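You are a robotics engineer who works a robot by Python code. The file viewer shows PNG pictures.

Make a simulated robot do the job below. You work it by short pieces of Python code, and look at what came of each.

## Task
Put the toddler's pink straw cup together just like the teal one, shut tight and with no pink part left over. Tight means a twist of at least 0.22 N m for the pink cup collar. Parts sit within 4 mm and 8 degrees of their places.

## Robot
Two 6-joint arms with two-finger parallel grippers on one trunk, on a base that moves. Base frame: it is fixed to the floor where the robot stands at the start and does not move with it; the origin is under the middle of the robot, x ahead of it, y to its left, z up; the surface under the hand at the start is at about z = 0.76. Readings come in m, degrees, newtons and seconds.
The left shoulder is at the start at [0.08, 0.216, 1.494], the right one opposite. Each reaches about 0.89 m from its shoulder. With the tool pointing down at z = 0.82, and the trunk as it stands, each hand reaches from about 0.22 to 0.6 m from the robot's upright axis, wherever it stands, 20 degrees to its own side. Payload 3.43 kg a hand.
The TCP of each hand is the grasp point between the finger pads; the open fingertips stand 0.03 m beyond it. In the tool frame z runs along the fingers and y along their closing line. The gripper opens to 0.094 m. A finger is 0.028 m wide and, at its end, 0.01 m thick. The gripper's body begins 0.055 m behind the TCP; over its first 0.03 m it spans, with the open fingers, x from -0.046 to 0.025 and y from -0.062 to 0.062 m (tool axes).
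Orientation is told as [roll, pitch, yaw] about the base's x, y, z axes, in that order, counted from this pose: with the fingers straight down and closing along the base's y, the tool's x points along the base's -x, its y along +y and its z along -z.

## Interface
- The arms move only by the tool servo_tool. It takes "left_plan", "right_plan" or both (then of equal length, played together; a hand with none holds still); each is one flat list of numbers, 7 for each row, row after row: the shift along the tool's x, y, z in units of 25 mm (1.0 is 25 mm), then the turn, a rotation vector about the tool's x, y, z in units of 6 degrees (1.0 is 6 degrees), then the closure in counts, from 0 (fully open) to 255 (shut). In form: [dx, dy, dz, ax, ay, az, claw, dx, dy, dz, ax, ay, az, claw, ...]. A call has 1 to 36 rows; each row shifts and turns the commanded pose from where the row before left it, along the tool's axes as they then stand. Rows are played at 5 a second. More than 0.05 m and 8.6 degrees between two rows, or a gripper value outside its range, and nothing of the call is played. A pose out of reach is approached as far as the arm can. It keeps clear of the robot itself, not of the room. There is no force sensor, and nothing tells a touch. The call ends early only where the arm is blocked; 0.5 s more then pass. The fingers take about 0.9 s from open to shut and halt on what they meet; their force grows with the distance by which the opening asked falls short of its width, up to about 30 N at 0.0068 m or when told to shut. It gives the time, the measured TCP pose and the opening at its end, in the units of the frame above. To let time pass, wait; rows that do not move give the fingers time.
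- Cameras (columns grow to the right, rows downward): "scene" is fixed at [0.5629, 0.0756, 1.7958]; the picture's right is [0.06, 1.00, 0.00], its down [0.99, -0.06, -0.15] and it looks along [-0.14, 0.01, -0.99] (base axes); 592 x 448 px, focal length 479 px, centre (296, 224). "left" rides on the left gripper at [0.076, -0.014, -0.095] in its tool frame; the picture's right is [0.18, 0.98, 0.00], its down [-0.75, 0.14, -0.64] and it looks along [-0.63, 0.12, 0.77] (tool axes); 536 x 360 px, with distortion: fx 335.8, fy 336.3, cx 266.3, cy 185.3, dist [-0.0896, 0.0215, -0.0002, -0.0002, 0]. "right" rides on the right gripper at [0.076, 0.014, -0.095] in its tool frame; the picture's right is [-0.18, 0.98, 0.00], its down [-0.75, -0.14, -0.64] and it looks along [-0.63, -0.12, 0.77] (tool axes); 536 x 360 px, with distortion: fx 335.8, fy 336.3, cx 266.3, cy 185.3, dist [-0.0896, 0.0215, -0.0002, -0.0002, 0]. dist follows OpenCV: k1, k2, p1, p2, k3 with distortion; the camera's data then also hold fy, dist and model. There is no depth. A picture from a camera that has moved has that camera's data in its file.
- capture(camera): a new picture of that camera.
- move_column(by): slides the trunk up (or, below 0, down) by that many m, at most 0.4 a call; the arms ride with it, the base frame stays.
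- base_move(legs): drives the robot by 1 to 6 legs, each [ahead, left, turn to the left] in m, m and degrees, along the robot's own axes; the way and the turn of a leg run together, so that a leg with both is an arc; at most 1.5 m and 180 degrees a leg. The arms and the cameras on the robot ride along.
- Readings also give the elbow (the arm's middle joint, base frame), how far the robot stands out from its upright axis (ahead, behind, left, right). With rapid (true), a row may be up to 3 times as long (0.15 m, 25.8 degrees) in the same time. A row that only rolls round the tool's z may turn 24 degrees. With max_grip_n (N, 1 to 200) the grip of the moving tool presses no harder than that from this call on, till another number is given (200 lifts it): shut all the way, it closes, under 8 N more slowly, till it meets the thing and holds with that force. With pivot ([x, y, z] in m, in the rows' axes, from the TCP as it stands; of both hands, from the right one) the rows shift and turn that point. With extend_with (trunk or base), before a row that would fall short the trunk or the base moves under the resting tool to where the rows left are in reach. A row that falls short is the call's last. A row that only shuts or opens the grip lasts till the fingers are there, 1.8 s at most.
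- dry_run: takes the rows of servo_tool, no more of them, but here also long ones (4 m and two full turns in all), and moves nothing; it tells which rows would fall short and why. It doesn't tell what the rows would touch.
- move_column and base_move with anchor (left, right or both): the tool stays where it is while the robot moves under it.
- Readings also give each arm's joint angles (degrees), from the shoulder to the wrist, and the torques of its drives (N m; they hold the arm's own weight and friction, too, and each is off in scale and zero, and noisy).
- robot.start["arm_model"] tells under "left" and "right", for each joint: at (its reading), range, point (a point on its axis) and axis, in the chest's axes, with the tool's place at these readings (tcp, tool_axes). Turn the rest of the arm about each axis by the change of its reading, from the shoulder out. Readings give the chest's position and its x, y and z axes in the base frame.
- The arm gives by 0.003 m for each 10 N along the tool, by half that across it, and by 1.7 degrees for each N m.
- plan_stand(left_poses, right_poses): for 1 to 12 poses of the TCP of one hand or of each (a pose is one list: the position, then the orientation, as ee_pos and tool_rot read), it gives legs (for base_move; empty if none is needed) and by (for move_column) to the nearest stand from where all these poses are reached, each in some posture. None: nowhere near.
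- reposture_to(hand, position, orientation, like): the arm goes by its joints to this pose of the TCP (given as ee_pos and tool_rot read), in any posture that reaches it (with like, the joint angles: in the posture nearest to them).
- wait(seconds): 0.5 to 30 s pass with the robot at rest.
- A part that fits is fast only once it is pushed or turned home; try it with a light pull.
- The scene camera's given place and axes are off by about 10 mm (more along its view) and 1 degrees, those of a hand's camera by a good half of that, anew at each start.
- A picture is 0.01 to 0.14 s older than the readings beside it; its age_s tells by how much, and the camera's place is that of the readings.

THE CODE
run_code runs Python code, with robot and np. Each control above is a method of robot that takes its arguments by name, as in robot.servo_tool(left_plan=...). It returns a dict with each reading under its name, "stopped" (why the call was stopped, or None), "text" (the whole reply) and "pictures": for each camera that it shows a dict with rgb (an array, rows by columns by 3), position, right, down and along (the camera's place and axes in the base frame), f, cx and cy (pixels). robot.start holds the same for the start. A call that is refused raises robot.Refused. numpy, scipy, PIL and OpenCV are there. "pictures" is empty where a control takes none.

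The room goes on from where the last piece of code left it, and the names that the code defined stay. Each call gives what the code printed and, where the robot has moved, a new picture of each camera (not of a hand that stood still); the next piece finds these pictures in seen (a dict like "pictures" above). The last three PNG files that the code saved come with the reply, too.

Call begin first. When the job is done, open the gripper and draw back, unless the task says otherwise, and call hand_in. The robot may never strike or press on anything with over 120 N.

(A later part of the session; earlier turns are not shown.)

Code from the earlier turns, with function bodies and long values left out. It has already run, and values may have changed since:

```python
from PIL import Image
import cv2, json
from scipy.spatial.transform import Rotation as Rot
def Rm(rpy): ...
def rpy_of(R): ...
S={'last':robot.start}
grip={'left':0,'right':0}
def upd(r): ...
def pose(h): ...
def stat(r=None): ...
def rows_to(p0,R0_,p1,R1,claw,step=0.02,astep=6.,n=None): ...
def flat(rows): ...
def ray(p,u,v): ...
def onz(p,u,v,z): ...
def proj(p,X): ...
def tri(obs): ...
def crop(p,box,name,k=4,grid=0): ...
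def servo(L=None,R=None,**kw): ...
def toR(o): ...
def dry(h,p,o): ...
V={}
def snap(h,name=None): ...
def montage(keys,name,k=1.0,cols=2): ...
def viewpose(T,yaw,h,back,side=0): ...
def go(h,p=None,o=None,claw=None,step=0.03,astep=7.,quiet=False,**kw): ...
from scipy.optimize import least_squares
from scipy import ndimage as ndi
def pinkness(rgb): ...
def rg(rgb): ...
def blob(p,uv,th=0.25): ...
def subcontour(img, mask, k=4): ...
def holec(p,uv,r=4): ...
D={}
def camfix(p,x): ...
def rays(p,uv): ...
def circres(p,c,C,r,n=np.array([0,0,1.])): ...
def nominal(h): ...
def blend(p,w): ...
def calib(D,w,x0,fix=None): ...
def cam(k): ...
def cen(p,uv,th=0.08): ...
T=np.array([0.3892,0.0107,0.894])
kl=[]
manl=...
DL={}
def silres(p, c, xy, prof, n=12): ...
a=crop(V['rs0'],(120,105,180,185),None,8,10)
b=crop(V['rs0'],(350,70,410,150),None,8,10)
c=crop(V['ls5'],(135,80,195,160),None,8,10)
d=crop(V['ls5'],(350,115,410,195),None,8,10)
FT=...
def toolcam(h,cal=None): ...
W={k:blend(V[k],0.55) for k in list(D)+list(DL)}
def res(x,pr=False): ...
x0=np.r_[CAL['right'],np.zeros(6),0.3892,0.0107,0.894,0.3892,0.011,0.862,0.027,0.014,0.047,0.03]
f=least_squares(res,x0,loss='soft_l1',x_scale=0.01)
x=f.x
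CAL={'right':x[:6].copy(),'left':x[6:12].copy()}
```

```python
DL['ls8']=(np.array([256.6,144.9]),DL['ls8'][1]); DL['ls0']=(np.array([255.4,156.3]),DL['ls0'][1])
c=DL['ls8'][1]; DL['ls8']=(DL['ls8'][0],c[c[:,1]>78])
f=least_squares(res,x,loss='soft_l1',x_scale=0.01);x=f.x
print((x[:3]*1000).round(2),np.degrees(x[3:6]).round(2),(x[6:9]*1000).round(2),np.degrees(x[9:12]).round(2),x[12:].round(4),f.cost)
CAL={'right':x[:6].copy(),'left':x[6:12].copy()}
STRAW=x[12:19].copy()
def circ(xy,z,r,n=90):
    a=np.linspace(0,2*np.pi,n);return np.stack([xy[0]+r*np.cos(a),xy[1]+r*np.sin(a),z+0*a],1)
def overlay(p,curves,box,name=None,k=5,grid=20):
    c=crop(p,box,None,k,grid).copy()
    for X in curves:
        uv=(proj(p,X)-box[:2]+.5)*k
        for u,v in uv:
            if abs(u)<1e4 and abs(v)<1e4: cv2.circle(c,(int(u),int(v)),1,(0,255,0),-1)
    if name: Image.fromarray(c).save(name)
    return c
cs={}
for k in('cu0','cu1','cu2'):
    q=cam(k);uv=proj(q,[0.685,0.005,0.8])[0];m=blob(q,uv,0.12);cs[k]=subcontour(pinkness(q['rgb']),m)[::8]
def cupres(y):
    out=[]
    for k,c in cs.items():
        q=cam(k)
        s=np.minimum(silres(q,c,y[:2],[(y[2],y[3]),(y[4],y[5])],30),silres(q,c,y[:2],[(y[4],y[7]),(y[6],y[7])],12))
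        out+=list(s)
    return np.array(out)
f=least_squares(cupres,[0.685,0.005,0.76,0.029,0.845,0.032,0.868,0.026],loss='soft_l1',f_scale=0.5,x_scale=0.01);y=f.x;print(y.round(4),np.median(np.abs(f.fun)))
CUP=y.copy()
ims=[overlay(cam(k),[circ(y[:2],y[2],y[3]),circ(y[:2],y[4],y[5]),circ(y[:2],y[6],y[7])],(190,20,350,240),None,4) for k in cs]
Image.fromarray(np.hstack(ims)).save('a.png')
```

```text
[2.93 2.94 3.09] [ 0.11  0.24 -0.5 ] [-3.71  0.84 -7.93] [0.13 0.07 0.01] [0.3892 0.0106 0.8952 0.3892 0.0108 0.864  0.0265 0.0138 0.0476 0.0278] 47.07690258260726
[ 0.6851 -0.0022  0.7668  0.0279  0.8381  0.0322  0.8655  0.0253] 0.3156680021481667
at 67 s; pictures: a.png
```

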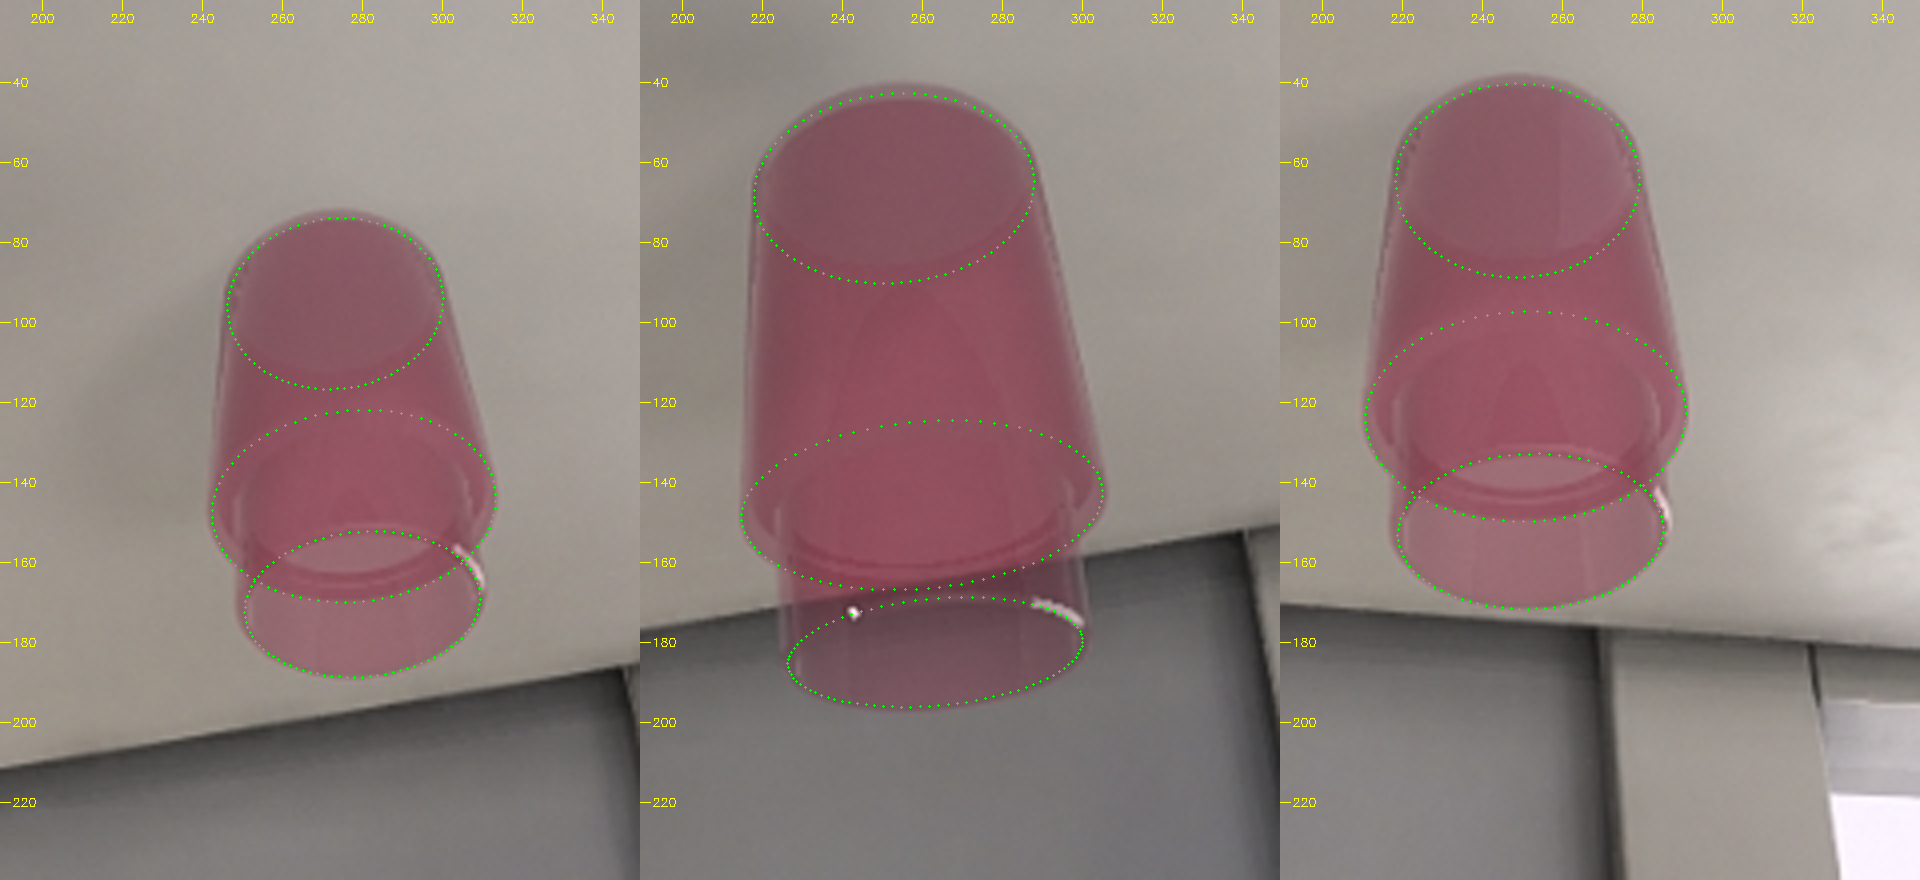

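```python
def tealness(rgb):
    f=rgb.astype(float); return (f[...,1]-f[...,0])/(f[...,0]+f[...,1]+10)
q0,q1,q2=cam('te0'),cam('te1'),cam('te2')
ts,e=tri([(q0,279,170.5),(q1,264,217),(q2,287.5,105)]);print('spout tip',ts,e)
def zax(q,uv,xy,r=0):
    # z and radial distance where ray passes closest to the vertical axis
    o,d=rays(q,uv);d=d[0];t=((xy-o[:2])@d[:2])/(d[:2]@d[:2]);X=o+t*d;return round(X[2],4),round(np.linalg.norm(X[:2]-xy),4)
for n,uv in dict(botL=(215.5,62),botR=(283,56),ringbotL=(212,140),ringtopL=(212.5,149),ringR0=(302,136),ringR1=(302.5,145),colR=(304.3,179),colL=(217.5,187),domeR=(303.5,200),domeL=(221.5,203),dometop=(263,234.5),strawend=(250.3,71)).items():
    print(n,zax(q1,uv,ts[:2]))
for n,o in dict(tipR=[(q1,318.5,68),(q0,324.5,61)],tipL=[(q1,189.5,99),(q0,219,86.5)]).items():
    X,e=tri(o);print(n,X,e,np.linalg.norm(X[:2]-ts[:2]))
go('left',[0.45,0.2,0.97],[0,-10,-20])
go('left',[0.59,0.23,0.88],[0,-15,0]);snap('left','ri0')
go('left',[0.60,0.19,0.86],[0,-15,45]);snap('left','ri1')
go('left',[0.60,0.30,0.86],[0,-15,-45]);snap('left','ri2')
montage(['ri0','ri1','ri2','te0'],'a.png',1.6)
```

```text
spout tip [ 0.49425747 -0.21474111  0.89827746] [0.4, 0.3, 0.6]
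botL (np.float64(0.7639), np.float64(0.0279))
botR (np.float64(0.7644), np.float64(0.0296))
ringbotL (np.float64(0.8356), np.float64(0.0342))
ringtopL (np.float64(0.8431), np.float64(0.0342))
ringR0 (np.float64(0.8396), np.float64(0.0358))
ringR1 (np.float64(0.847), np.float64(0.0352))
colR (np.float64(0.8738), np.float64(0.0331))
colL (np.float64(0.8734), np.float64(0.0321))
domeR (np.float64(0.8894), np.float64(0.0304))
domeL (np.float64(0.8856), np.float64(0.0299))
dometop (np.float64(0.911), np.float64(0.0017))
strawend (np.float64(0.7738), np.float64(0.0007))
tipR [ 0.55095667 -0.21040828  0.785113  ] [0.2, 0.2] 0.05686450839805666
tipL [ 0.43952828 -0.21872485  0.78782357] [0.1, 0.1] 0.05487399025510196
left at [0.4483 0.2007 0.968 ] [-0.1, -10.1, -19.9] err mm [-1.7  0.7 -2. ] deg 0.16 w 0.0937
left at [0.5918 0.2286 0.8794] [0.0, -14.6, -0.6] err mm [ 1.8 -1.4 -0.6] deg 0.72 w 0.0937
left at [0.6002 0.192  0.8596] [0.0, -15.2, 45.3] err mm [ 0.2  2.  -0.4] deg 0.36 w 0.0937
left at [0.5997 0.2999 0.8604] [-0.1, -15.2, -44.9] err mm [-0.3 -0.1  0.4] deg 0.23 w 0.0937
at 76 s; pictures: scene, left, a.png
```

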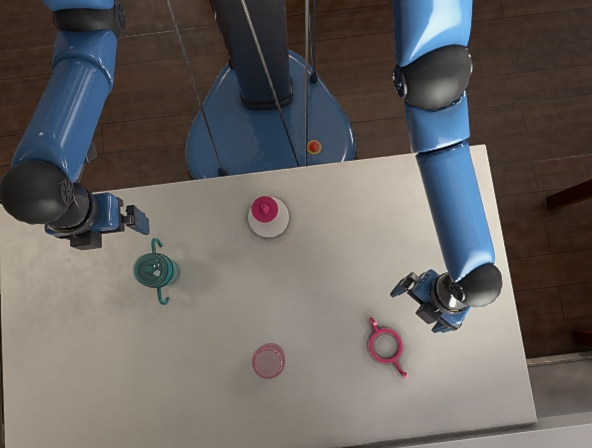

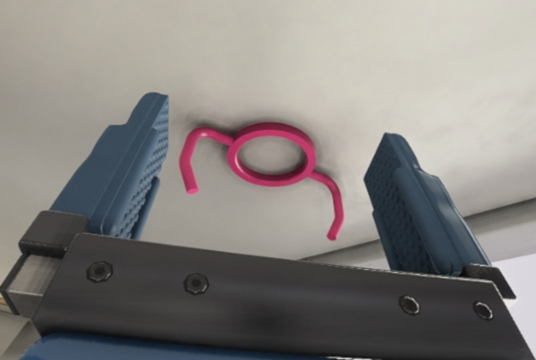

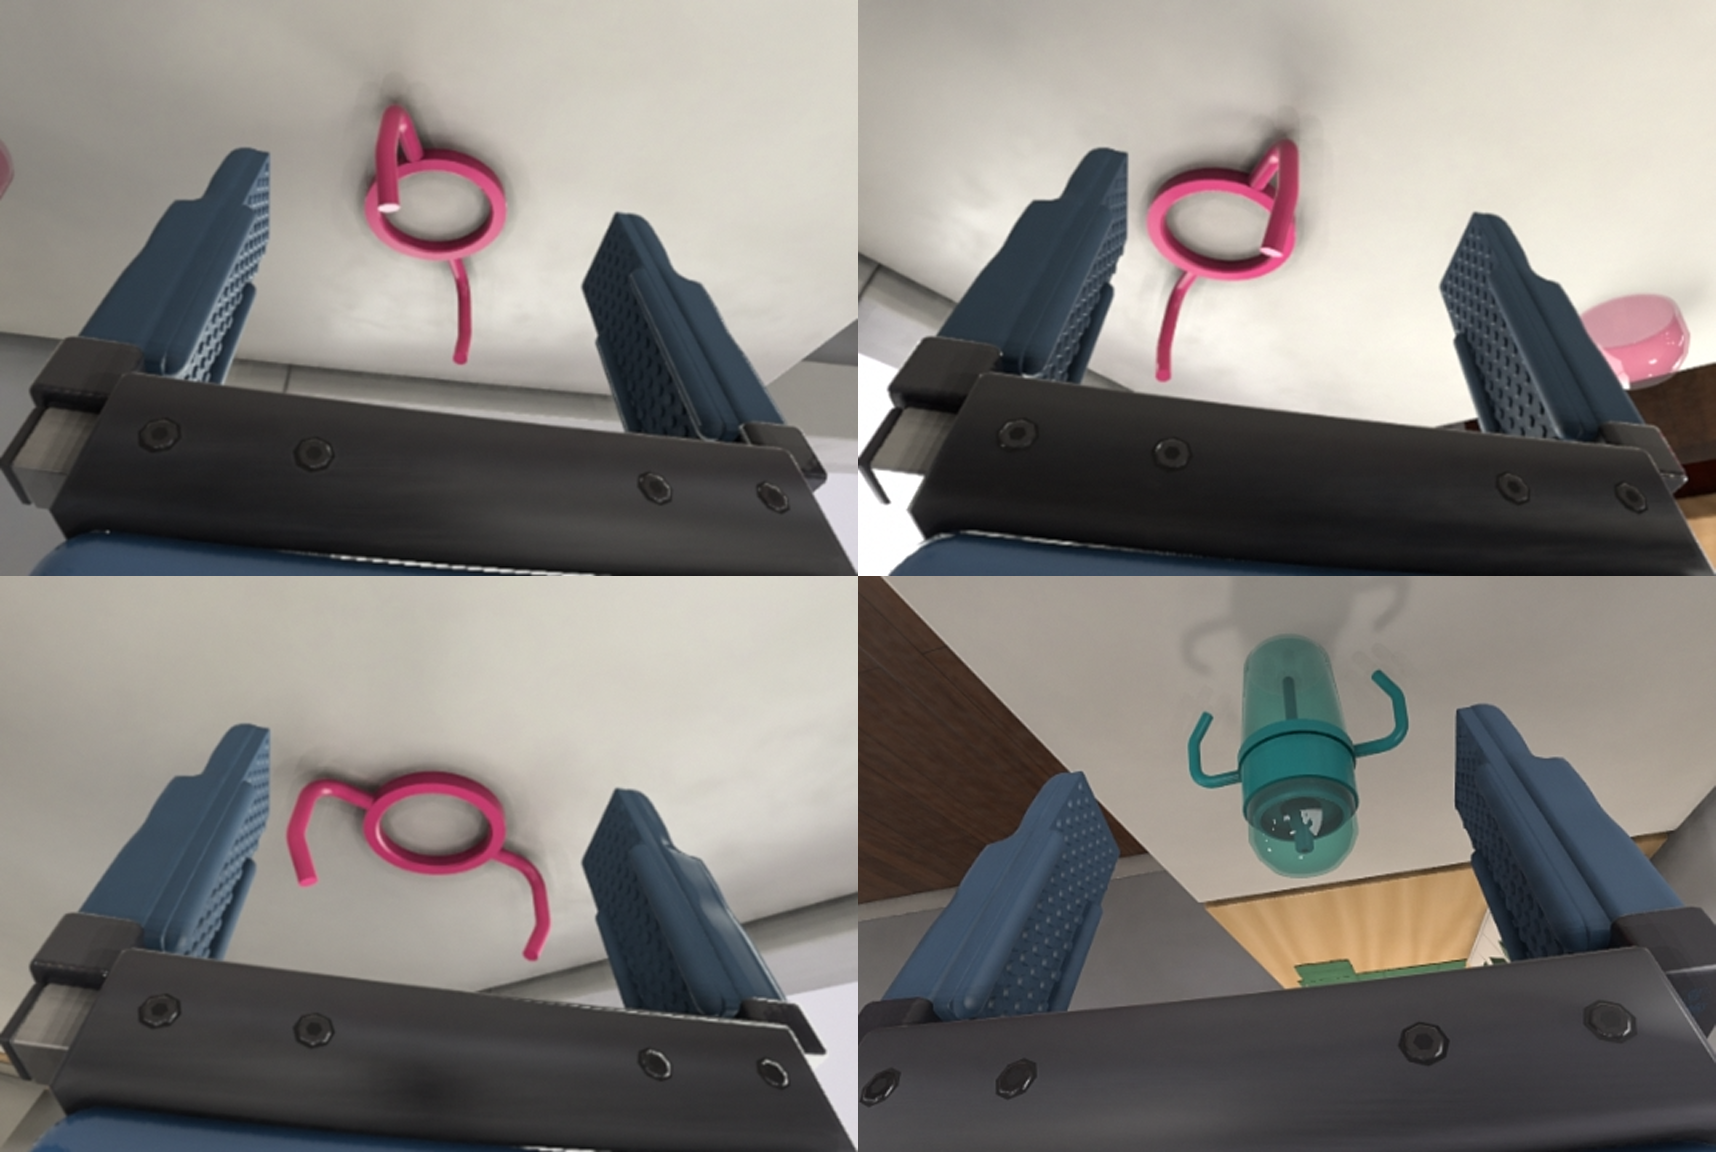

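```python
qa,qb,qc=cam('ri0'),cam('ri1'),cam('ri2')
A,e=tri([(qa,388/1.6,207/1.6),(qb,(1271-858)/1.6,251/1.6),(qc,308/1.6,(881-576)/1.6)]);print(A,e)
B,e=tri([(qa,460/1.6,360/1.6),(qb,(1163-858)/1.6,377/1.6),(qc,531/1.6,(957-576)/1.6)]);print(B,e)
print((A+B)/2,np.linalg.norm(A-B),np.degrees(np.arctan2(*(B-A)[1::-1])))
def sdf_ring(Xl,g):
    # Xl: (...,3) in ring frame: z along axis toward handle tips, z=0 at flat back face
    ro,ri,h,rr,R1,zb,Rt,zt,zc=g
    rad=np.hypot(Xl[...,0],Xl[...,1])
    a=np.abs(rad-(ro+ri)/2)-(ro-ri)/2;b=np.abs(Xl[...,2]-h/2)-h/2
    d=np.hypot(np.maximum(a,0),np.maximum(b,0))+np.minimum(np.maximum(a,b),0)
    P=np.stack([np.abs(Xl[...,0]),Xl[...,1],Xl[...,2]],-1)
    pts=np.array([[ro,0,zc],[R1-0.010,0,zc],[R1-0.003,0,zc+0.004],[R1,0,zc+0.012],[R1,0,zb],[Rt,0,zt]])
    for p0,p1 in zip(pts[:-1],pts[1:]):
        v=p1-p0;t=np.clip(((P-p0)@v)/(v@v),0,1);d=np.minimum(d,np.linalg.norm(P-p0-t[...,None]*v,axis=-1)-rr)
    return d
def ringsil(q,c,Cc,Rr,g):
    o,d=rays(q,c);t0=d@(Cc-o);ts_=t0[:,None]+np.linspace(-0.09,0.09,91)[None]
    f=lambda ts_:sdf_ring((o+d[:,None,:]*ts_[...,None]-Cc)@Rr,g)
    s=f(ts_);tb=ts_[np.arange(len(d)),s.argmin(1)]
    ts_=tb[:,None]+np.linspace(-0.002,0.002,17)[None];s=f(ts_)
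    return s.min(1)/tb*q['f']
def allcont(q,box=None,th=0.2,k=4,lvl=None,step=10,minlen=60):
    im=rg(q['rgb']);m=pinkness(q['rgb'])>th
    if box is not None:
        mm=np.zeros_like(m);mm[box[1]:box[3],box[0]:box[2]]=1;m&=mm
    lvl=lvl or 0.5*np.percentile(im[ndi.binary_erosion(m)],35)
    big=(cv2.resize(im,None,fx=k,fy=k)>lvl)&(cv2.resize(ndi.binary_dilation(m,iterations=2).astype(np.uint8),None,fx=k,fy=k,interpolation=0)>0)
    cs,_=cv2.findContours(big.astype(np.uint8),cv2.RETR_LIST,cv2.CHAIN_APPROX_NONE)
    return np.vstack([(c[::step,0,:]+.5)/k-.5 for c in cs if len(c)>minlen])
rc={k:allcont(cam(k),(172,40,360,250)) for k in('ri0','ri1','ri2')}
def rres(y):
    Rr=Rot.from_euler('z',y[3]).as_matrix()
    return np.concatenate([ringsil(cam(k),c,y[:3],Rr,y[4:]) for k,c in rc.items()])
M=(A+B)/2
f=least_squares(rres,[M[0],M[1],0.763,np.arctan2(*(B-A)[1::-1]),0.035,0.0275,0.008,0.004,0.065,0.04,0.056,0.055,0.004],loss='soft_l1',f_scale=0.5,x_scale=0.01,diff_step=None)
y=f.x;print(y.round(4),np.degrees(y[3]),np.median(np.abs(f.fun)));RING=y.copy();G=y[4:].copy()
def ringcurves(Cc,Rr,g=None):
    ro,ri,h,rr,R1,zb,Rt,zt,zc=G if g is None else g
    cv=[circ((0,0),z,r) for z in(0,h) for r in(ro,ri)]
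    pts=np.array([[ro,0,zc],[R1-0.010,0,zc],[R1-0.003,0,zc+0.004],[R1,0,zc+0.012],[R1,0,zb],[Rt,0,zt]])
    l=np.vstack([np.linspace(a,b,10) for a,b in zip(pts[:-1],pts[1:])]);cv+=[l,l*[-1,1,1]]
    return [c@Rr.T+Cc for c in cv]
Image.fromarray(np.hstack([overlay(cam(k),ringcurves(y[:3],Rot.from_euler('z',y[3]).as_matrix()),(170,50,360,250),None,3) for k in rc])).save('a.png')
```

```text
[0.62874284 0.21486868 0.8193305 ] [0.5, 0.3, 0.3]
[0.72959133 0.26421949 0.82070423] [0.4, 0.3, 0.3]
[0.67916709 0.23954409 0.82001737] 0.11228449968144706 26.07509347096519
[0.679  0.2397 0.7631 0.4528 0.035  0.0279 0.0069 0.0038 0.065  0.0384
 0.0564 0.0554 0.0037] 25.94095380442685 0.30412991004885315
at 76 s; pictures: a.png
```

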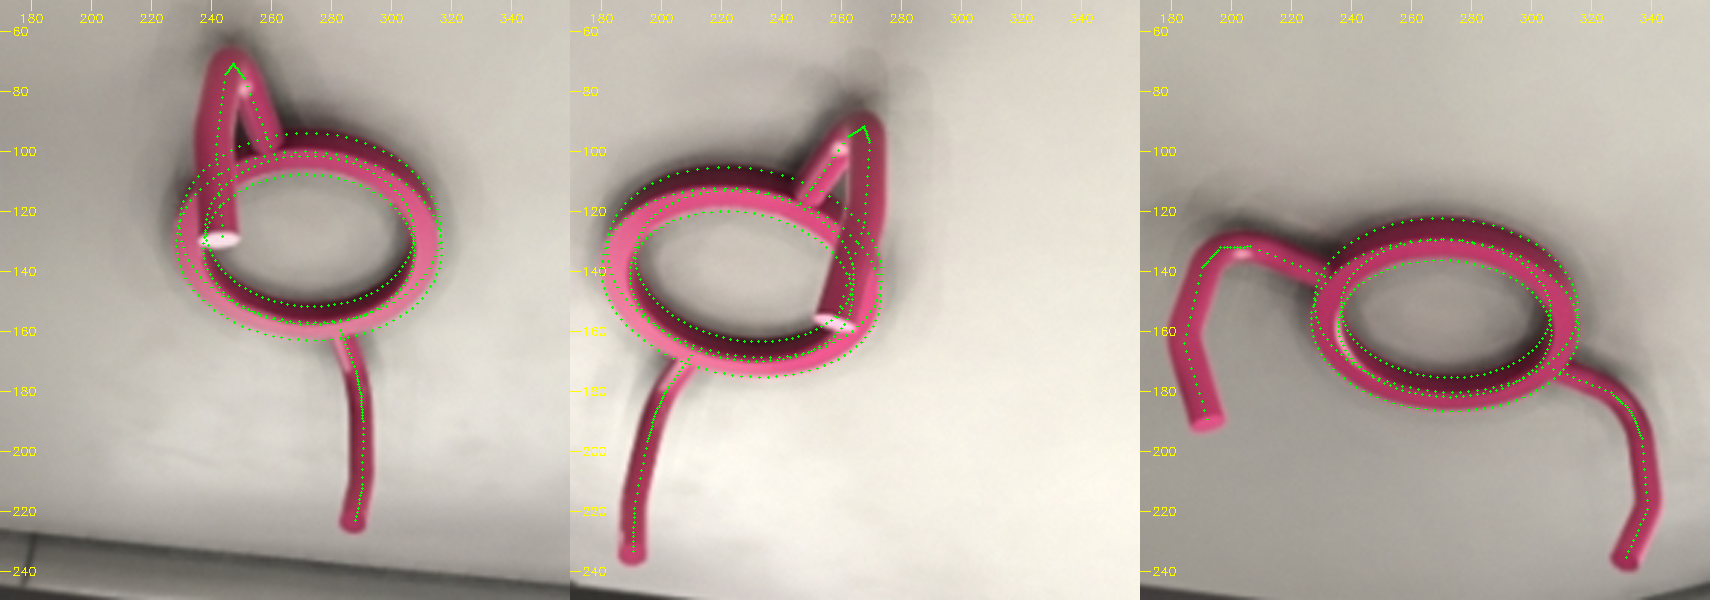

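```python
AM=robot.start['arm_model']
def fk(h,q,chest=None):
    m=AM[h];T=np.eye(4);pts=[]
    for i in range(7):
        pts.append(T[:3,:3]@m['point'][i]+T[:3,3])
        if i==2: continue
        a=np.array(m['axis'][i]);a/=np.linalg.norm(a);Rr=Rot.from_rotvec(a*np.radians(q[i]-m['at'][i])).as_matrix();p=np.array(m['point'][i])
        A=np.eye(4);A[:3,:3]=Rr;A[:3,3]=p-Rr@p;T=T@A
    ch=np.array(S['last']['chest position']) if chest is None else np.array([0,0.001,chest])
    return T[:3,:3]@m['tcp']+T[:3,3]+ch,T[:3,:3]@np.array(m['tool_axes']).T,np.array(pts)+ch
def ik(h,p,o,q0=None,chest=None):
    R=toR(o);q0=np.array(S['last'][h+'_joint angles'] if q0 is None else q0,float);idx=[0,1,3,4,5,6]
    rg_=np.array(AM[h]['range'])[idx]
    def r(v):
        q=np.zeros(7);q[idx]=v;pp,RR,_=fk(h,q,chest);return np.r_[pp-p,0.2*Rot.from_matrix(RR.T@R).as_rotvec()]
    f=least_squares(r,np.clip(q0[idx],rg_[:,0]+.01,rg_[:,1]-.01),bounds=(rg_[:,0],rg_[:,1]),x_scale=50);q=np.zeros(7);q[idx]=f.x
    return q,np.linalg.norm(f.fun)
def chain(h,poses,chest=None,q=None,n=4):
    q=np.array(S['last'][h+'_joint angles']) if q is None else q
    p0,Rr,_=fk(h,q,chest)
    for p,o in poses:
        R1=toR(o);rv=Rot.from_matrix(Rr.T@R1).as_rotvec();em=0
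        for s in np.linspace(0,1,n+1)[1:]:
            q,e=ik(h,p0+s*(np.array(p)-p0),Rr@Rot.from_rotvec(rv*s).as_matrix(),q,chest);em=max(em,e)
        print(h,np.round(p,3),'q',q.round(0),'err',round(e,4),round(em,4),'elbow',fk(h,q,chest)[2][3].round(2))
        p0,Rr=np.array(p),R1
    return q
stat()
chain('right',[([0.5,-0.18,1.15],[45,0,0]),([0.5,-0.15,1.25],[90,0,0])])
chain('left',[([0.623,0.2125,0.9],[0,0,26]),([0.623,0.2125,0.805],[0,0,26]),([0.55,0.2,0.98],[0,0,26]),([0.46,0.1,1.08],[-90,0,0])],chest=1.35)
chain('right',[([0.52,-0.05,1.08],[90,0,0]),([0.52,0.04,1.08],[90,0,0]),([0.6,0.0,1.0],[0,0,0])],chest=1.35)
chain('right',[([0.685,0,0.93],[0,0,-50]),([0.685,0,0.86],[0,0,-50]),([0.685,0,1.03],[0,0,0])],chest=1.25)
```

```text
t 76.0 stopped None
left [0.5997, 0.2999, 0.8604] [-0.1, -15.2, -44.9] w 0.0937 q [14.3, 28.9, 0.0, 42.6, 14.5, -64.5, -64.7]
right [0.4336, -0.2295, 1.0465] [-0.1, -3.3, 2.9] w 0.094 q [2.4, 1.3, 0.0, 117.2, 0.4, -115.1, -5.2]
base [0.0008, 0.0012, -0.0] chest [-0.0005, -0.0005, 1.4934]
right [ 0.5  -0.18  1.15] q [  15.   15.    0.  106.   54. -115.   14.] err 0.0235 0.0285 elbow [ 0.2  -0.25  1.15]
right [ 0.5  -0.15  1.25] q [  18.   16.    0.   97.   98. -107.   25.] err 0.0 0.0156 elbow [ 0.21 -0.26  1.16]
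left [0.623 0.212 0.9  ] q [  -0.   33.    0.   71.    0. -104.   26.] err 0.0 0.0 elbow [0.31 0.21 1.06]
left [0.623 0.212 0.805] q [ -0.  33.   0.  53.   0. -86.  26.] err 0.0 0.0 elbow [0.31 0.21 1.07]
left [0.55 0.2  0.98] q [  -2.   21.    0.  101.    0. -115.   28.] err 0.0332 0.0332 elbow [0.25 0.21 1.03]
left [0.46 0.1  1.08] q [  13.    7.    0.  105.   95. -102.   23.] err 0.0 0.0278 elbow [0.16 0.24 1.  ]
right [ 0.52 -0.05  1.08] q [  5.  15.   0.  94.  92. -95.  19.] err 0.0 0.0179 elbow [ 0.21 -0.23  1.01]
right [0.52 0.04 1.08] q [ -6.  15.   0.  94.  88. -84.  19.] err 0.0 0.0 elbow [ 0.21 -0.2   1.01]
right [0.6 0.  1. ] q [ -22.   40.    0.   76.    0. -115.   22.] err 0.0057 0.0057 elbow [ 0.32 -0.12  1.1 ]
right [0.685 0.    0.93 ] q [ -20.   58.    0.   47.    0. -105.   70.] err 0.0 0.0153 elbow [ 0.39 -0.11  1.09]
right [0.685 0.    0.86 ] q [-20.  57.   0.  37.   0. -94.  70.] err 0.0 0.0 elbow [ 0.38 -0.11  1.08]
right [0.685 0.    1.03 ] q [ -20.   65.    0.   50.    0. -115.   20.] err 0.0063 0.0063 elbow [ 0.4  -0.1   1.13]
at 76 s; pictures: none, as the robot has not moved
```

```python
go('left',[0.60,0.28,1.0],[0,-10,0])
go('left',[0.60,0.28,1.09],[0,-5,26])
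go('right',[0.58,-0.12,1.08],[0,-5,0])
go('right',[0.62,-0.05,1.11],[0,-5,0])
r=upd(robot.move_column(by=-0.16)); stat()
chain('right',[([0.685,0,0.93],[0,0,0]),([0.685,0,0.87],[0,0,0]),([0.642,0,0.87],[0,0,0]),([0.642,0,1.03],[0,0,0])])
```

```text
left at [0.599  0.2788 1.0004] [0.0, -10.1, -0.1] err mm [-1.  -1.2  0.4] deg 0.14 w 0.0937
left at [0.6023 0.2802 1.09  ] [0.3, -5.0, 26.2] err mm [2.3 0.2 0. ] deg 0.37 w 0.0937
right at [ 0.5803 -0.1175  1.08  ] [0.1, -4.9, 0.0] err mm [0.3 2.5 0. ] deg 0.14 w 0.094
right at [ 0.6211 -0.0503  1.1084] [0.1, -5.0, 0.0] err mm [ 1.1 -0.3 -1.6] deg 0.1 w 0.094
t 84.6 stopped None
left [0.601, 0.2811, 0.9307] [0.3, -5.0, 26.1] w 0.0937 q [6.4, 28.6, 0.0, 86.5, -2.0, -110.4, 18.9]
right [0.6194, -0.0506, 0.9488] [0.2, -5.0, 0.0] w 0.094 q [-17.5, 35.7, 0.0, 77.7, -1.3, -108.5, 16.9]
base [0.0008, 0.0012, -0.0] chest [0.0001, 0.0002, 1.3328]
right [0.685 0.    0.93 ] q [-20.  57.   0.  34.   0. -91.  20.] err 0.0 0.0 elbow [ 0.39 -0.11  1.17]
right [0.685 0.    0.87 ] q [-20.  62.   0.  12.   0. -73.  20.] err 0.006 0.006 elbow [ 0.4 -0.1  1.2]
right [0.642 0.    0.87 ] q [-21.  66.   0.   2.   0. -72.  21.] err 0.0189 0.0189 elbow [ 0.4  -0.09  1.22]
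right [0.642 0.    1.03 ] q [-21.  80.   0.   2.   0. -92.  21.] err 0.0498 0.0498 elbow [ 0.42 -0.09  1.31]
at 85 s; pictures: scene, right, left
```

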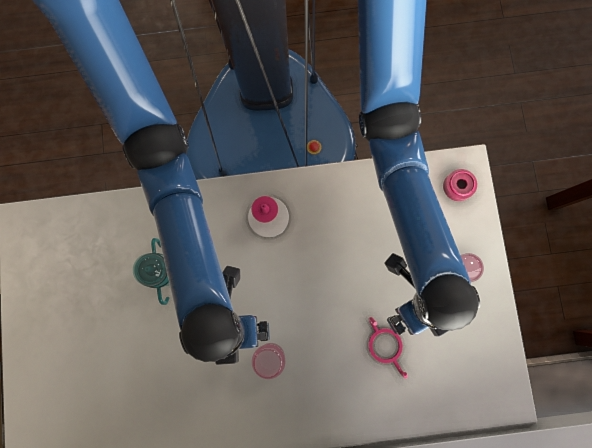

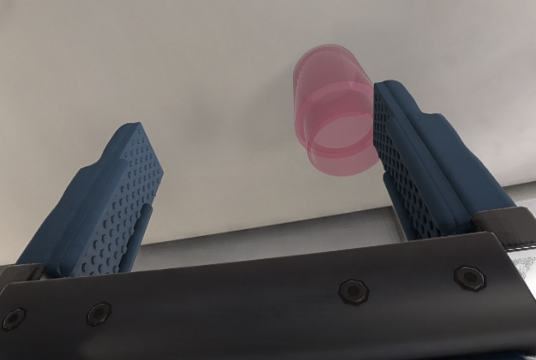

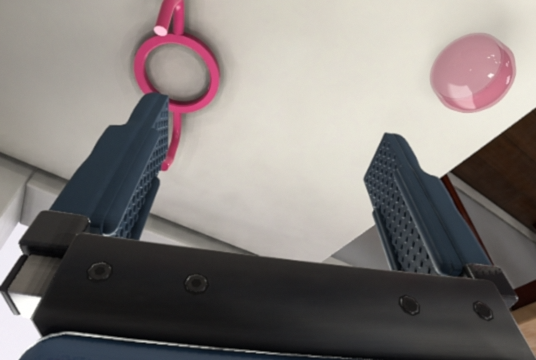

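```python
def toolpose(p):
    q=blend(p,0.55);t,C=nominal(p['hand']);Ca=np.stack([q['right'],q['down'],q['along']],1);R=Ca@C.T
    return q['position']-R@t,R
def rel(h,d=(0,0,0),rv=(0,0,0),claw=None,step=0.01,astep=6,n=None,**kw):
    # d, rv(deg) in base axes
    p0,R=pose(h)
    if claw is not None: grip[h]=claw
    rows=rows_to(p0,R,p0+np.array(d),Rot.from_rotvec(np.radians(rv)).as_matrix()@R,grip[h],step,astep,n)
    r=servo(**{('L' if h=='left' else 'R'):rows},**kw)
    print(h,r[h+'_ee_pos'],r[h+'_tool_rot'],'w',r[h+'_width'],'tq',r[h+'_joint torques'])
    return r
def claw(h,c,n=1,**kw):
    grip[h]=c
    r=servo(**{('L' if h=='left' else 'R'):[[0,0,0,0,0,0,c]]*n},**kw)
    print(h,'claw',c,'w',r[h+'_width'],r[h+'_ee_pos'],r[h+'_tool_rot']);return r
def c_of(w): return int(round(255*(1-w/0.094)))
CUPP=dict(z0=0.763,r0=0.0287,z1=0.8385,r1=0.0327,z2=0.8657,r2=0.0264)
def cupcurves(xy,dz=0):
    c=CUPP;return [circ(xy,c['z0']+dz,c['r0']),circ(xy,c['z1']+dz,c['r1']),circ(xy,c['z2']+dz,c['r2'])]
go('right',[0.67,-0.002,0.93],[0,-12,0]);snap('right','g0')
overlay(cam('g0'),cupcurves(CUP[:2]),(180,0,360,220),'a.png',4)
print(dry('right',[0.6805,-0.002,0.876],[0,-12,0]))
```

```text
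right at [ 0.6704 -0.0025  0.9311] [-0.3, -11.7, 0.2] err mm [ 0.4 -0.5  1.1] deg 0.44 w 0.094
every row is in reach
at 86 s; pictures: scene, right, a.png
```

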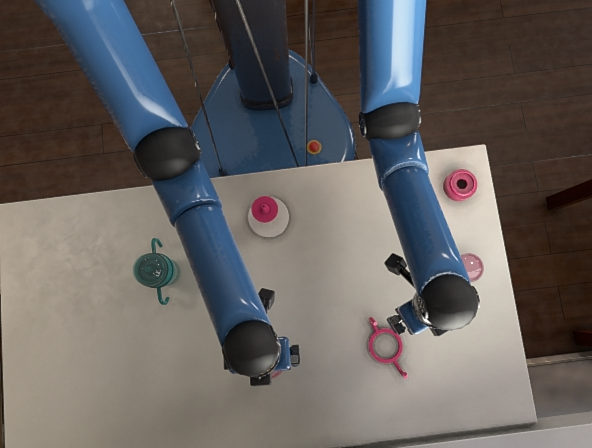

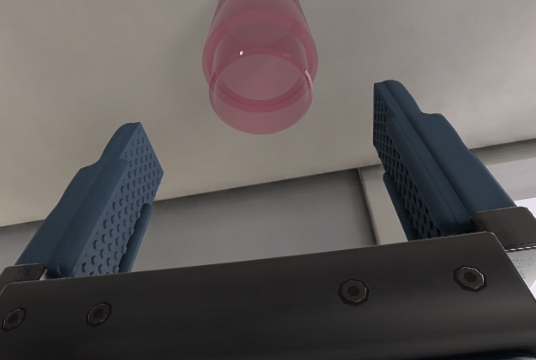

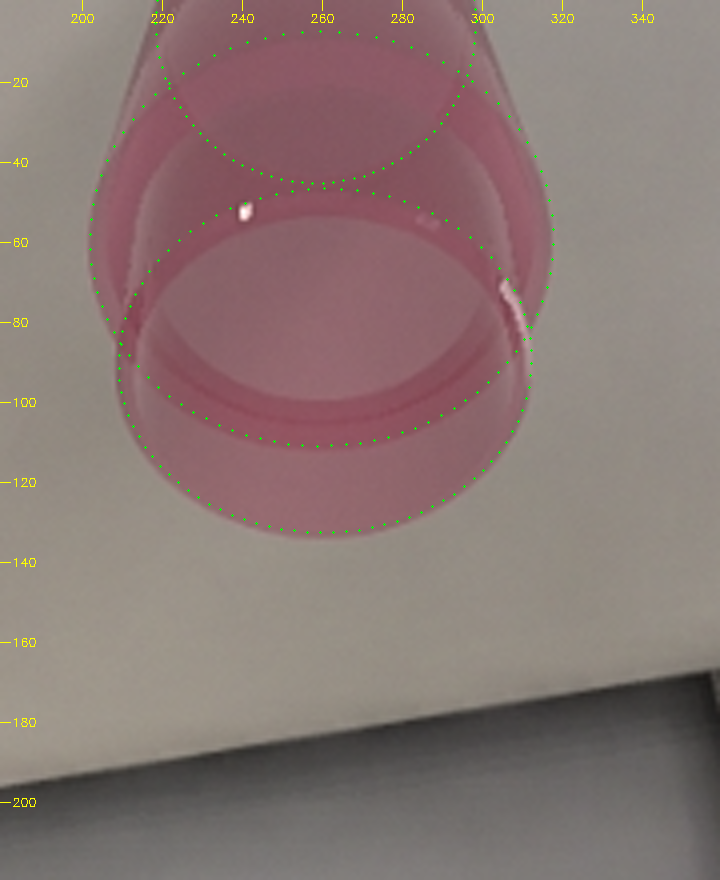

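```python
go('right',[0.681,-0.0022,0.877],[0,-12,0],step=0.012);snap('right','g1')
claw('right',c_of(0.062))
claw('right',255,max_grip_n=14);snap('right','g2')
Image.fromarray(np.hstack([overlay(cam(k),cupcurves(CUP[:2]),(150,0,400,260),None,3) for k in('g1','g2')])).save('a.png')
```

```text
right at [ 6.822e-01 -7.000e-04  8.779e-01] [0.1, -12.1, 0.1] err mm [1.2 1.5 0.9] deg 0.18 w 0.094
right claw 87 w 0.0618 [0.6823, -0.0007, 0.8777] [0.1, -12.1, 0.1]
right claw 255 w 0.0532 [0.6824, -0.0005, 0.8779] [0.1, -12.0, 0.1]
at 89 s; pictures: scene, right, a.png
```

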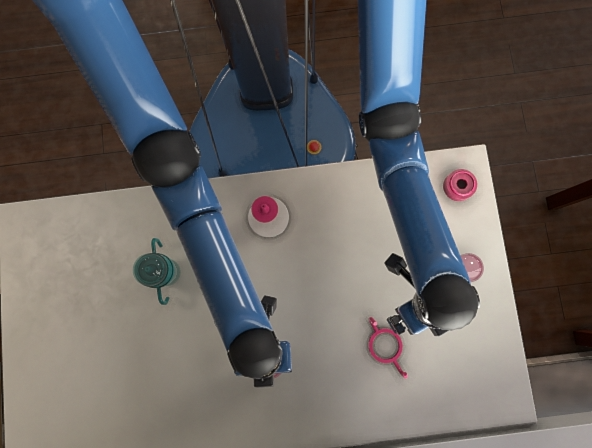

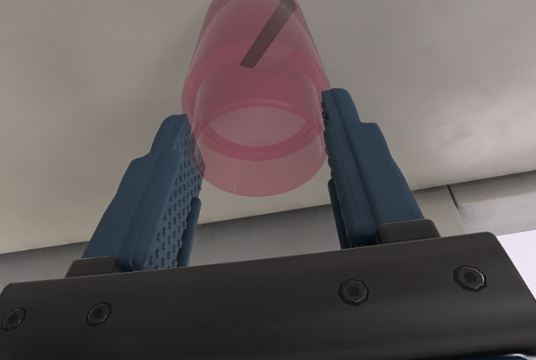

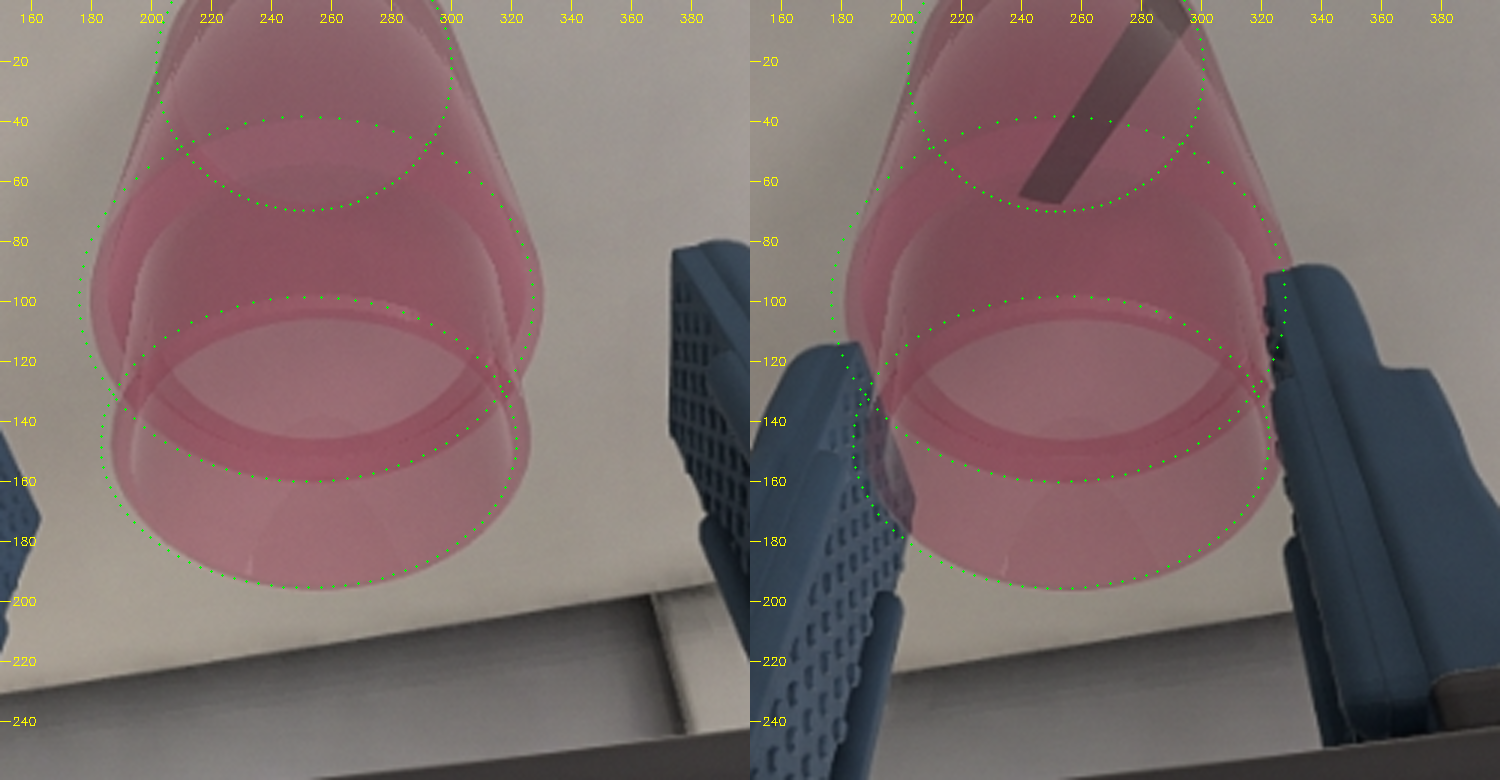

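```python
rel('right',(0,0,0.01));rel('right',(-0.042,0,0));snap('right','g3');rel('right',(0,0,-0.008),step=0.004);rel('right',(0,0,-0.0022),step=0.002)
snap('right','g4')
claw('right',c_of(0.075))
go('right',[0.625,-0.002,0.935],[0,-12,0],claw=0,step=0.012);snap('right','g5')
go('right',[0.58,-0.002,0.93],[0,-15,0]);snap('right','g6')
montage(['g3','g4','g5','g6'],'a.png',1.3)
```

```text
right [0.6825, -0.0001, 0.8859] [0.1, -12.0, 0.1] w 0.0531 tq [-0.43, 20.08, -0.42, 6.44, -0.12, 0.39, 0.04]
right [0.6383, -0.0014, 0.885] [0.1, -12.1, 0.1] w 0.0531 tq [0.23, 18.83, -0.35, 6.87, 0.07, 0.27, -0.05]
right [0.6394, -0.0019, 0.8776] [0.1, -12.0, 0.1] w 0.0531 tq [-0.17, 18.73, -0.58, 6.98, 0.02, 0.45, 0.0]
right [0.6402, -0.0014, 0.8776] [0.1, -12.0, 0.1] w 0.0531 tq [-0.01, 17.43, -0.36, 5.87, 0.12, 0.48, 0.02]
right claw 52 w 0.0752 [0.6388, 0.0008, 0.8752] [0.1, -12.0, 0.1]
right at [ 0.6259 -0.0035  0.9349] [0.2, -12.3, -0.4] err mm [ 0.9 -1.5 -0.1] deg 0.51 w 0.0938
right at [ 0.5773 -0.0027  0.9302] [0.0, -15.2, 0.1] err mm [-2.7 -0.7  0.2] deg 0.22 w 0.0938
at 96 s; pictures: scene, right, a.png
```

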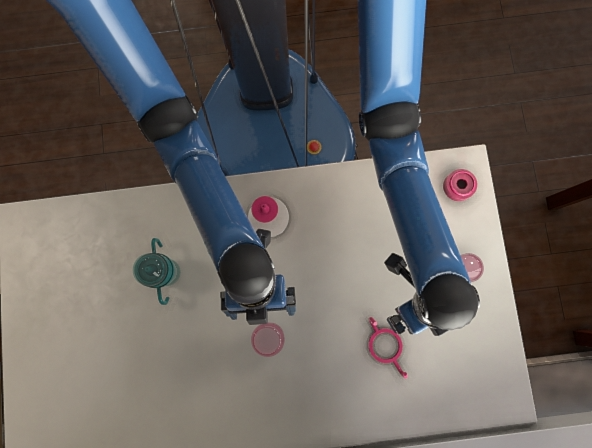

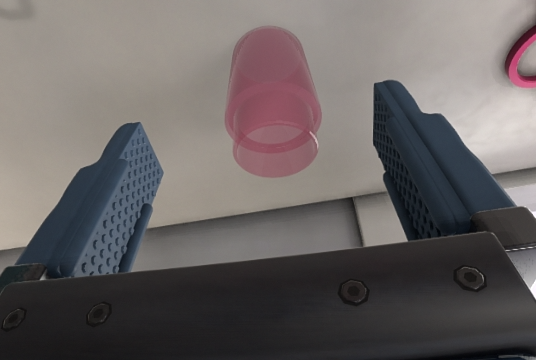

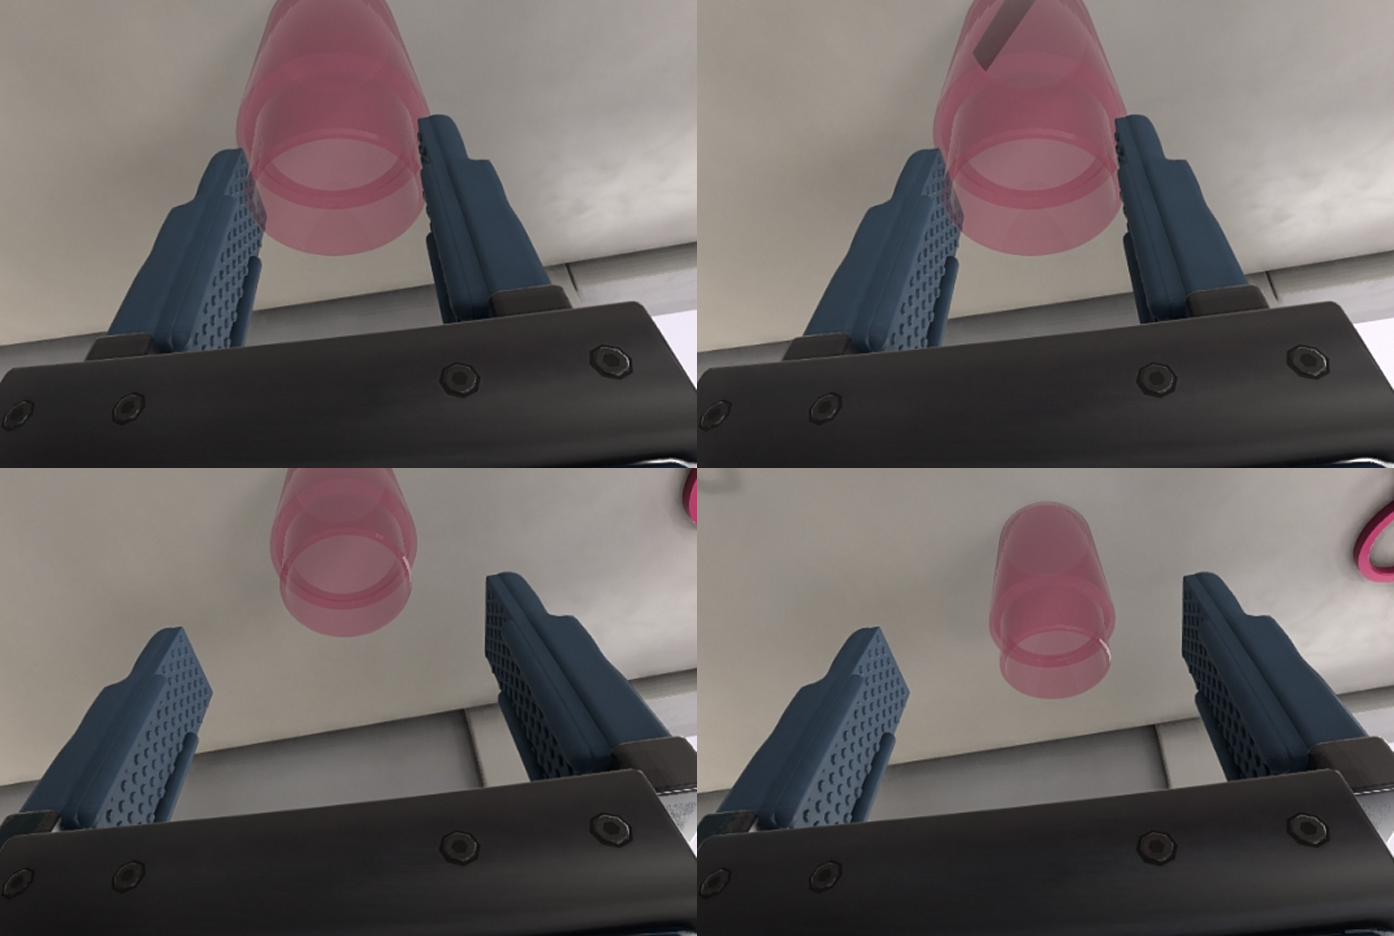

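```python
def fitcup(keys,xy0):
    cs={}
    for k in keys:
        q=cam(k);uv=proj(q,[*xy0,0.845])[0];m=blob(q,uv,0.12);c=subcontour(pinkness(q['rgb']),m)[::8];cs[k]=c[c[:,1]>3]
    c_=CUPP
    def r(y):
        return np.concatenate([np.minimum(silres(cam(k),c,y[:2],[(c_['z0'],c_['r0']),(c_['z1'],c_['r1'])],30),silres(cam(k),c,y[:2],[(c_['z1'],c_['r2']),(c_['z2'],c_['r2'])],12))-y[2]*100 for k,c in cs.items()])
    f=least_squares(r,[*xy0,0],loss='soft_l1',f_scale=0.5,x_scale=0.01);return f.x[:2],np.median(np.abs(f.fun))
for k in('g5','g6'): print(fitcup([k],[0.643,-0.002]))
CXY=fitcup(['g5','g6'],[0.643,-0.002])[0]
def fitring(keys,C0,R0_,free=True,box=(165,0,365,255),cont=None):
    rc={k:(allcont(cam(k),box) if cont is None else cont[k]) for k in keys}
    def un(y): return C0+y[:3],Rot.from_rotvec(y[3:6]).as_matrix()@R0_
    def r(y):
        Cc,Rr=un(y);o=[ringsil(cam(k),c,Cc,Rr,G) for k,c in rc.items()]
        if not free: o.append(y[2:5]*1e4)
        return np.concatenate(o)
    f=least_squares(r,np.zeros(6),loss='soft_l1',f_scale=0.5,x_scale=0.01);print('ringfit',(f.x[:3]*1000).round(1),np.degrees(f.x[3:]).round(1),np.median(np.abs(f.fun)).round(2));return un(f.x)
RC,RR_=RING[:3].copy(),Rot.from_euler('z',RING[3]).as_matrix()
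gp=RC+RR_@[-0.062,0,0]
go('left',[gp[0]-0.02,gp[1]-0.01,0.88],[0,0,26]);snap('left','rg0')
RC,RR_=fitring(['rg0'],RC,RR_,False)
overlay(cam('rg0'),ringcurves(RC,RR_),(150,0,400,260),'a.png',3)
chain('right',[([0.6,-0.04,0.98],[20,-20,0]),([0.58,-0.08,1.06],[60,-10,0]),([0.54,-0.09,1.08],[90,0,0])])
chain('left',[([0.62,0.21,0.93],[0,0,26]),([0.58,0.2,0.99],[-30,-20,10]),([0.52,0.15,1.06],[-65,-10,0]),([0.48,0.1,1.08],[-90,0,0])])
```

```text
(array([ 6.43945372e-01, -5.95352460e-04]), np.float64(0.2136770783226612))
(array([ 0.64391762, -0.00151064]), np.float64(0.426220015873065))
left at [0.6048 0.2016 0.8788] [-0.1, 0.0, 26.2] err mm [ 1.5 -1.  -1.2] deg 0.22 w 0.0937
ringfit [0.7 0.1 0. ] [-0.  0.  0.] 0.27
right [ 0.6  -0.04  0.98] q [-13.  24.   0. 100.  15. -99.  15.] err 0.0 0.0 elbow [ 0.26 -0.17  1.02]
right [ 0.58 -0.08  1.06] q [   5.   26.    0.   95.   64. -104.   17.] err 0.0 0.0 elbow [ 0.27 -0.23  1.02]
right [ 0.54 -0.09  1.08] q [ 10.  20.   0.  91.  93. -99.  21.] err 0.0 0.0 elbow [ 0.23 -0.24  1.  ]
left [0.62 0.21 0.93] q [  -1.   34.    0.   78.    0. -112.   27.] err 0.0 0.0 elbow [0.31 0.21 1.05]
left [0.58 0.2  0.99] q [  10.   18.    0.  107.   31. -104.    8.] err 0.0 0.0 elbow [0.23 0.24 1.  ]
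left [0.52 0.15 1.06] q [  16.   19.    0.  104.   74. -112.   16.] err 0.0 0.0 elbow [0.23 0.26 1.  ]
left [0.48 0.1  1.08] q [  13.   11.    0.  103.   95. -102.   25.] err 0.0 0.0 elbow [0.18 0.24 0.98]
at 97 s; pictures: scene, left, a.png
```

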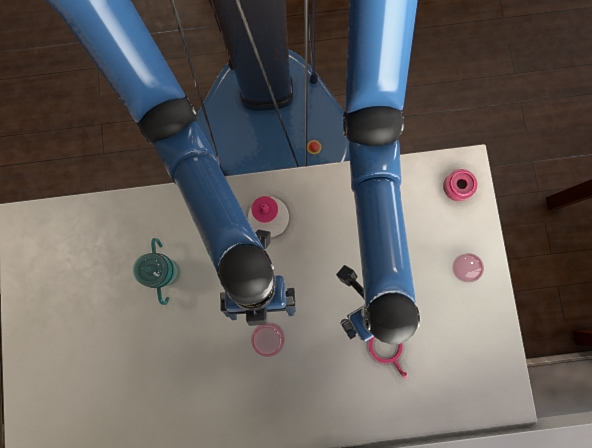

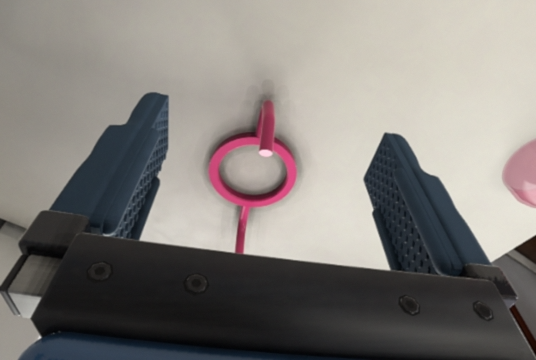

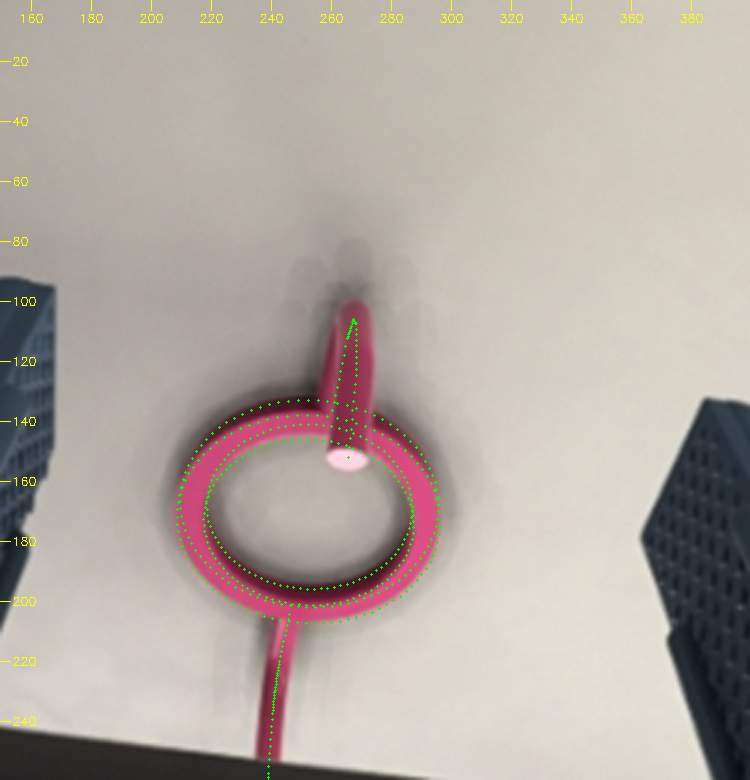

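```python
go('right',[0.6,-0.04,0.98],[20,-20,0]);go('right',[0.58,-0.08,1.06],[60,-10,0]);go('right',[0.54,-0.09,1.08],[90,0,0])
gp=RC+RR_@[-0.062,0,0]
go('left',[gp[0],gp[1],0.86],[0,0,26],claw=c_of(0.04))
go('left',[gp[0],gp[1],0.803],[0,0,26],step=0.012);snap('left','rg1')
claw('left',c_of(0.016))
claw('left',255,max_grip_n=25);snap('left','rg2')
montage(['rg1','rg2'],'a.png',1.5)
```

```text
right at [ 0.6017 -0.0415  0.9793] [19.9, -20.0, 0.4] err mm [ 1.7 -1.5 -0.7] deg 0.38 w 0.0938
right at [ 0.5796 -0.0791  1.0614] [60.2, -10.0, -0.2] err mm [-0.4  0.9  1.4] deg 0.26 w 0.0938
right at [ 0.5404 -0.0915  1.0808] [89.6, 0.3, -0.1] err mm [ 0.4 -1.5  0.8] deg 0.51 w 0.0938
left at [0.6255 0.2139 0.8599] [0.2, 0.0, 25.6] err mm [ 1.6  1.3 -0.1] deg 0.45 w 0.0401
left at [0.6227 0.2121 0.8048] [0.3, -0.1, 26.3] err mm [-1.2 -0.5  1.8] deg 0.44 w 0.0401
left claw 212 w 0.0162 [0.6224, 0.2124, 0.8047] [-0.1, 0.4, 26.3]
left claw 255 w 0.0072 [0.6223, 0.2124, 0.8052] [-0.1, 0.4, 26.3]
at 106 s; pictures: scene, right, left, a.png
```

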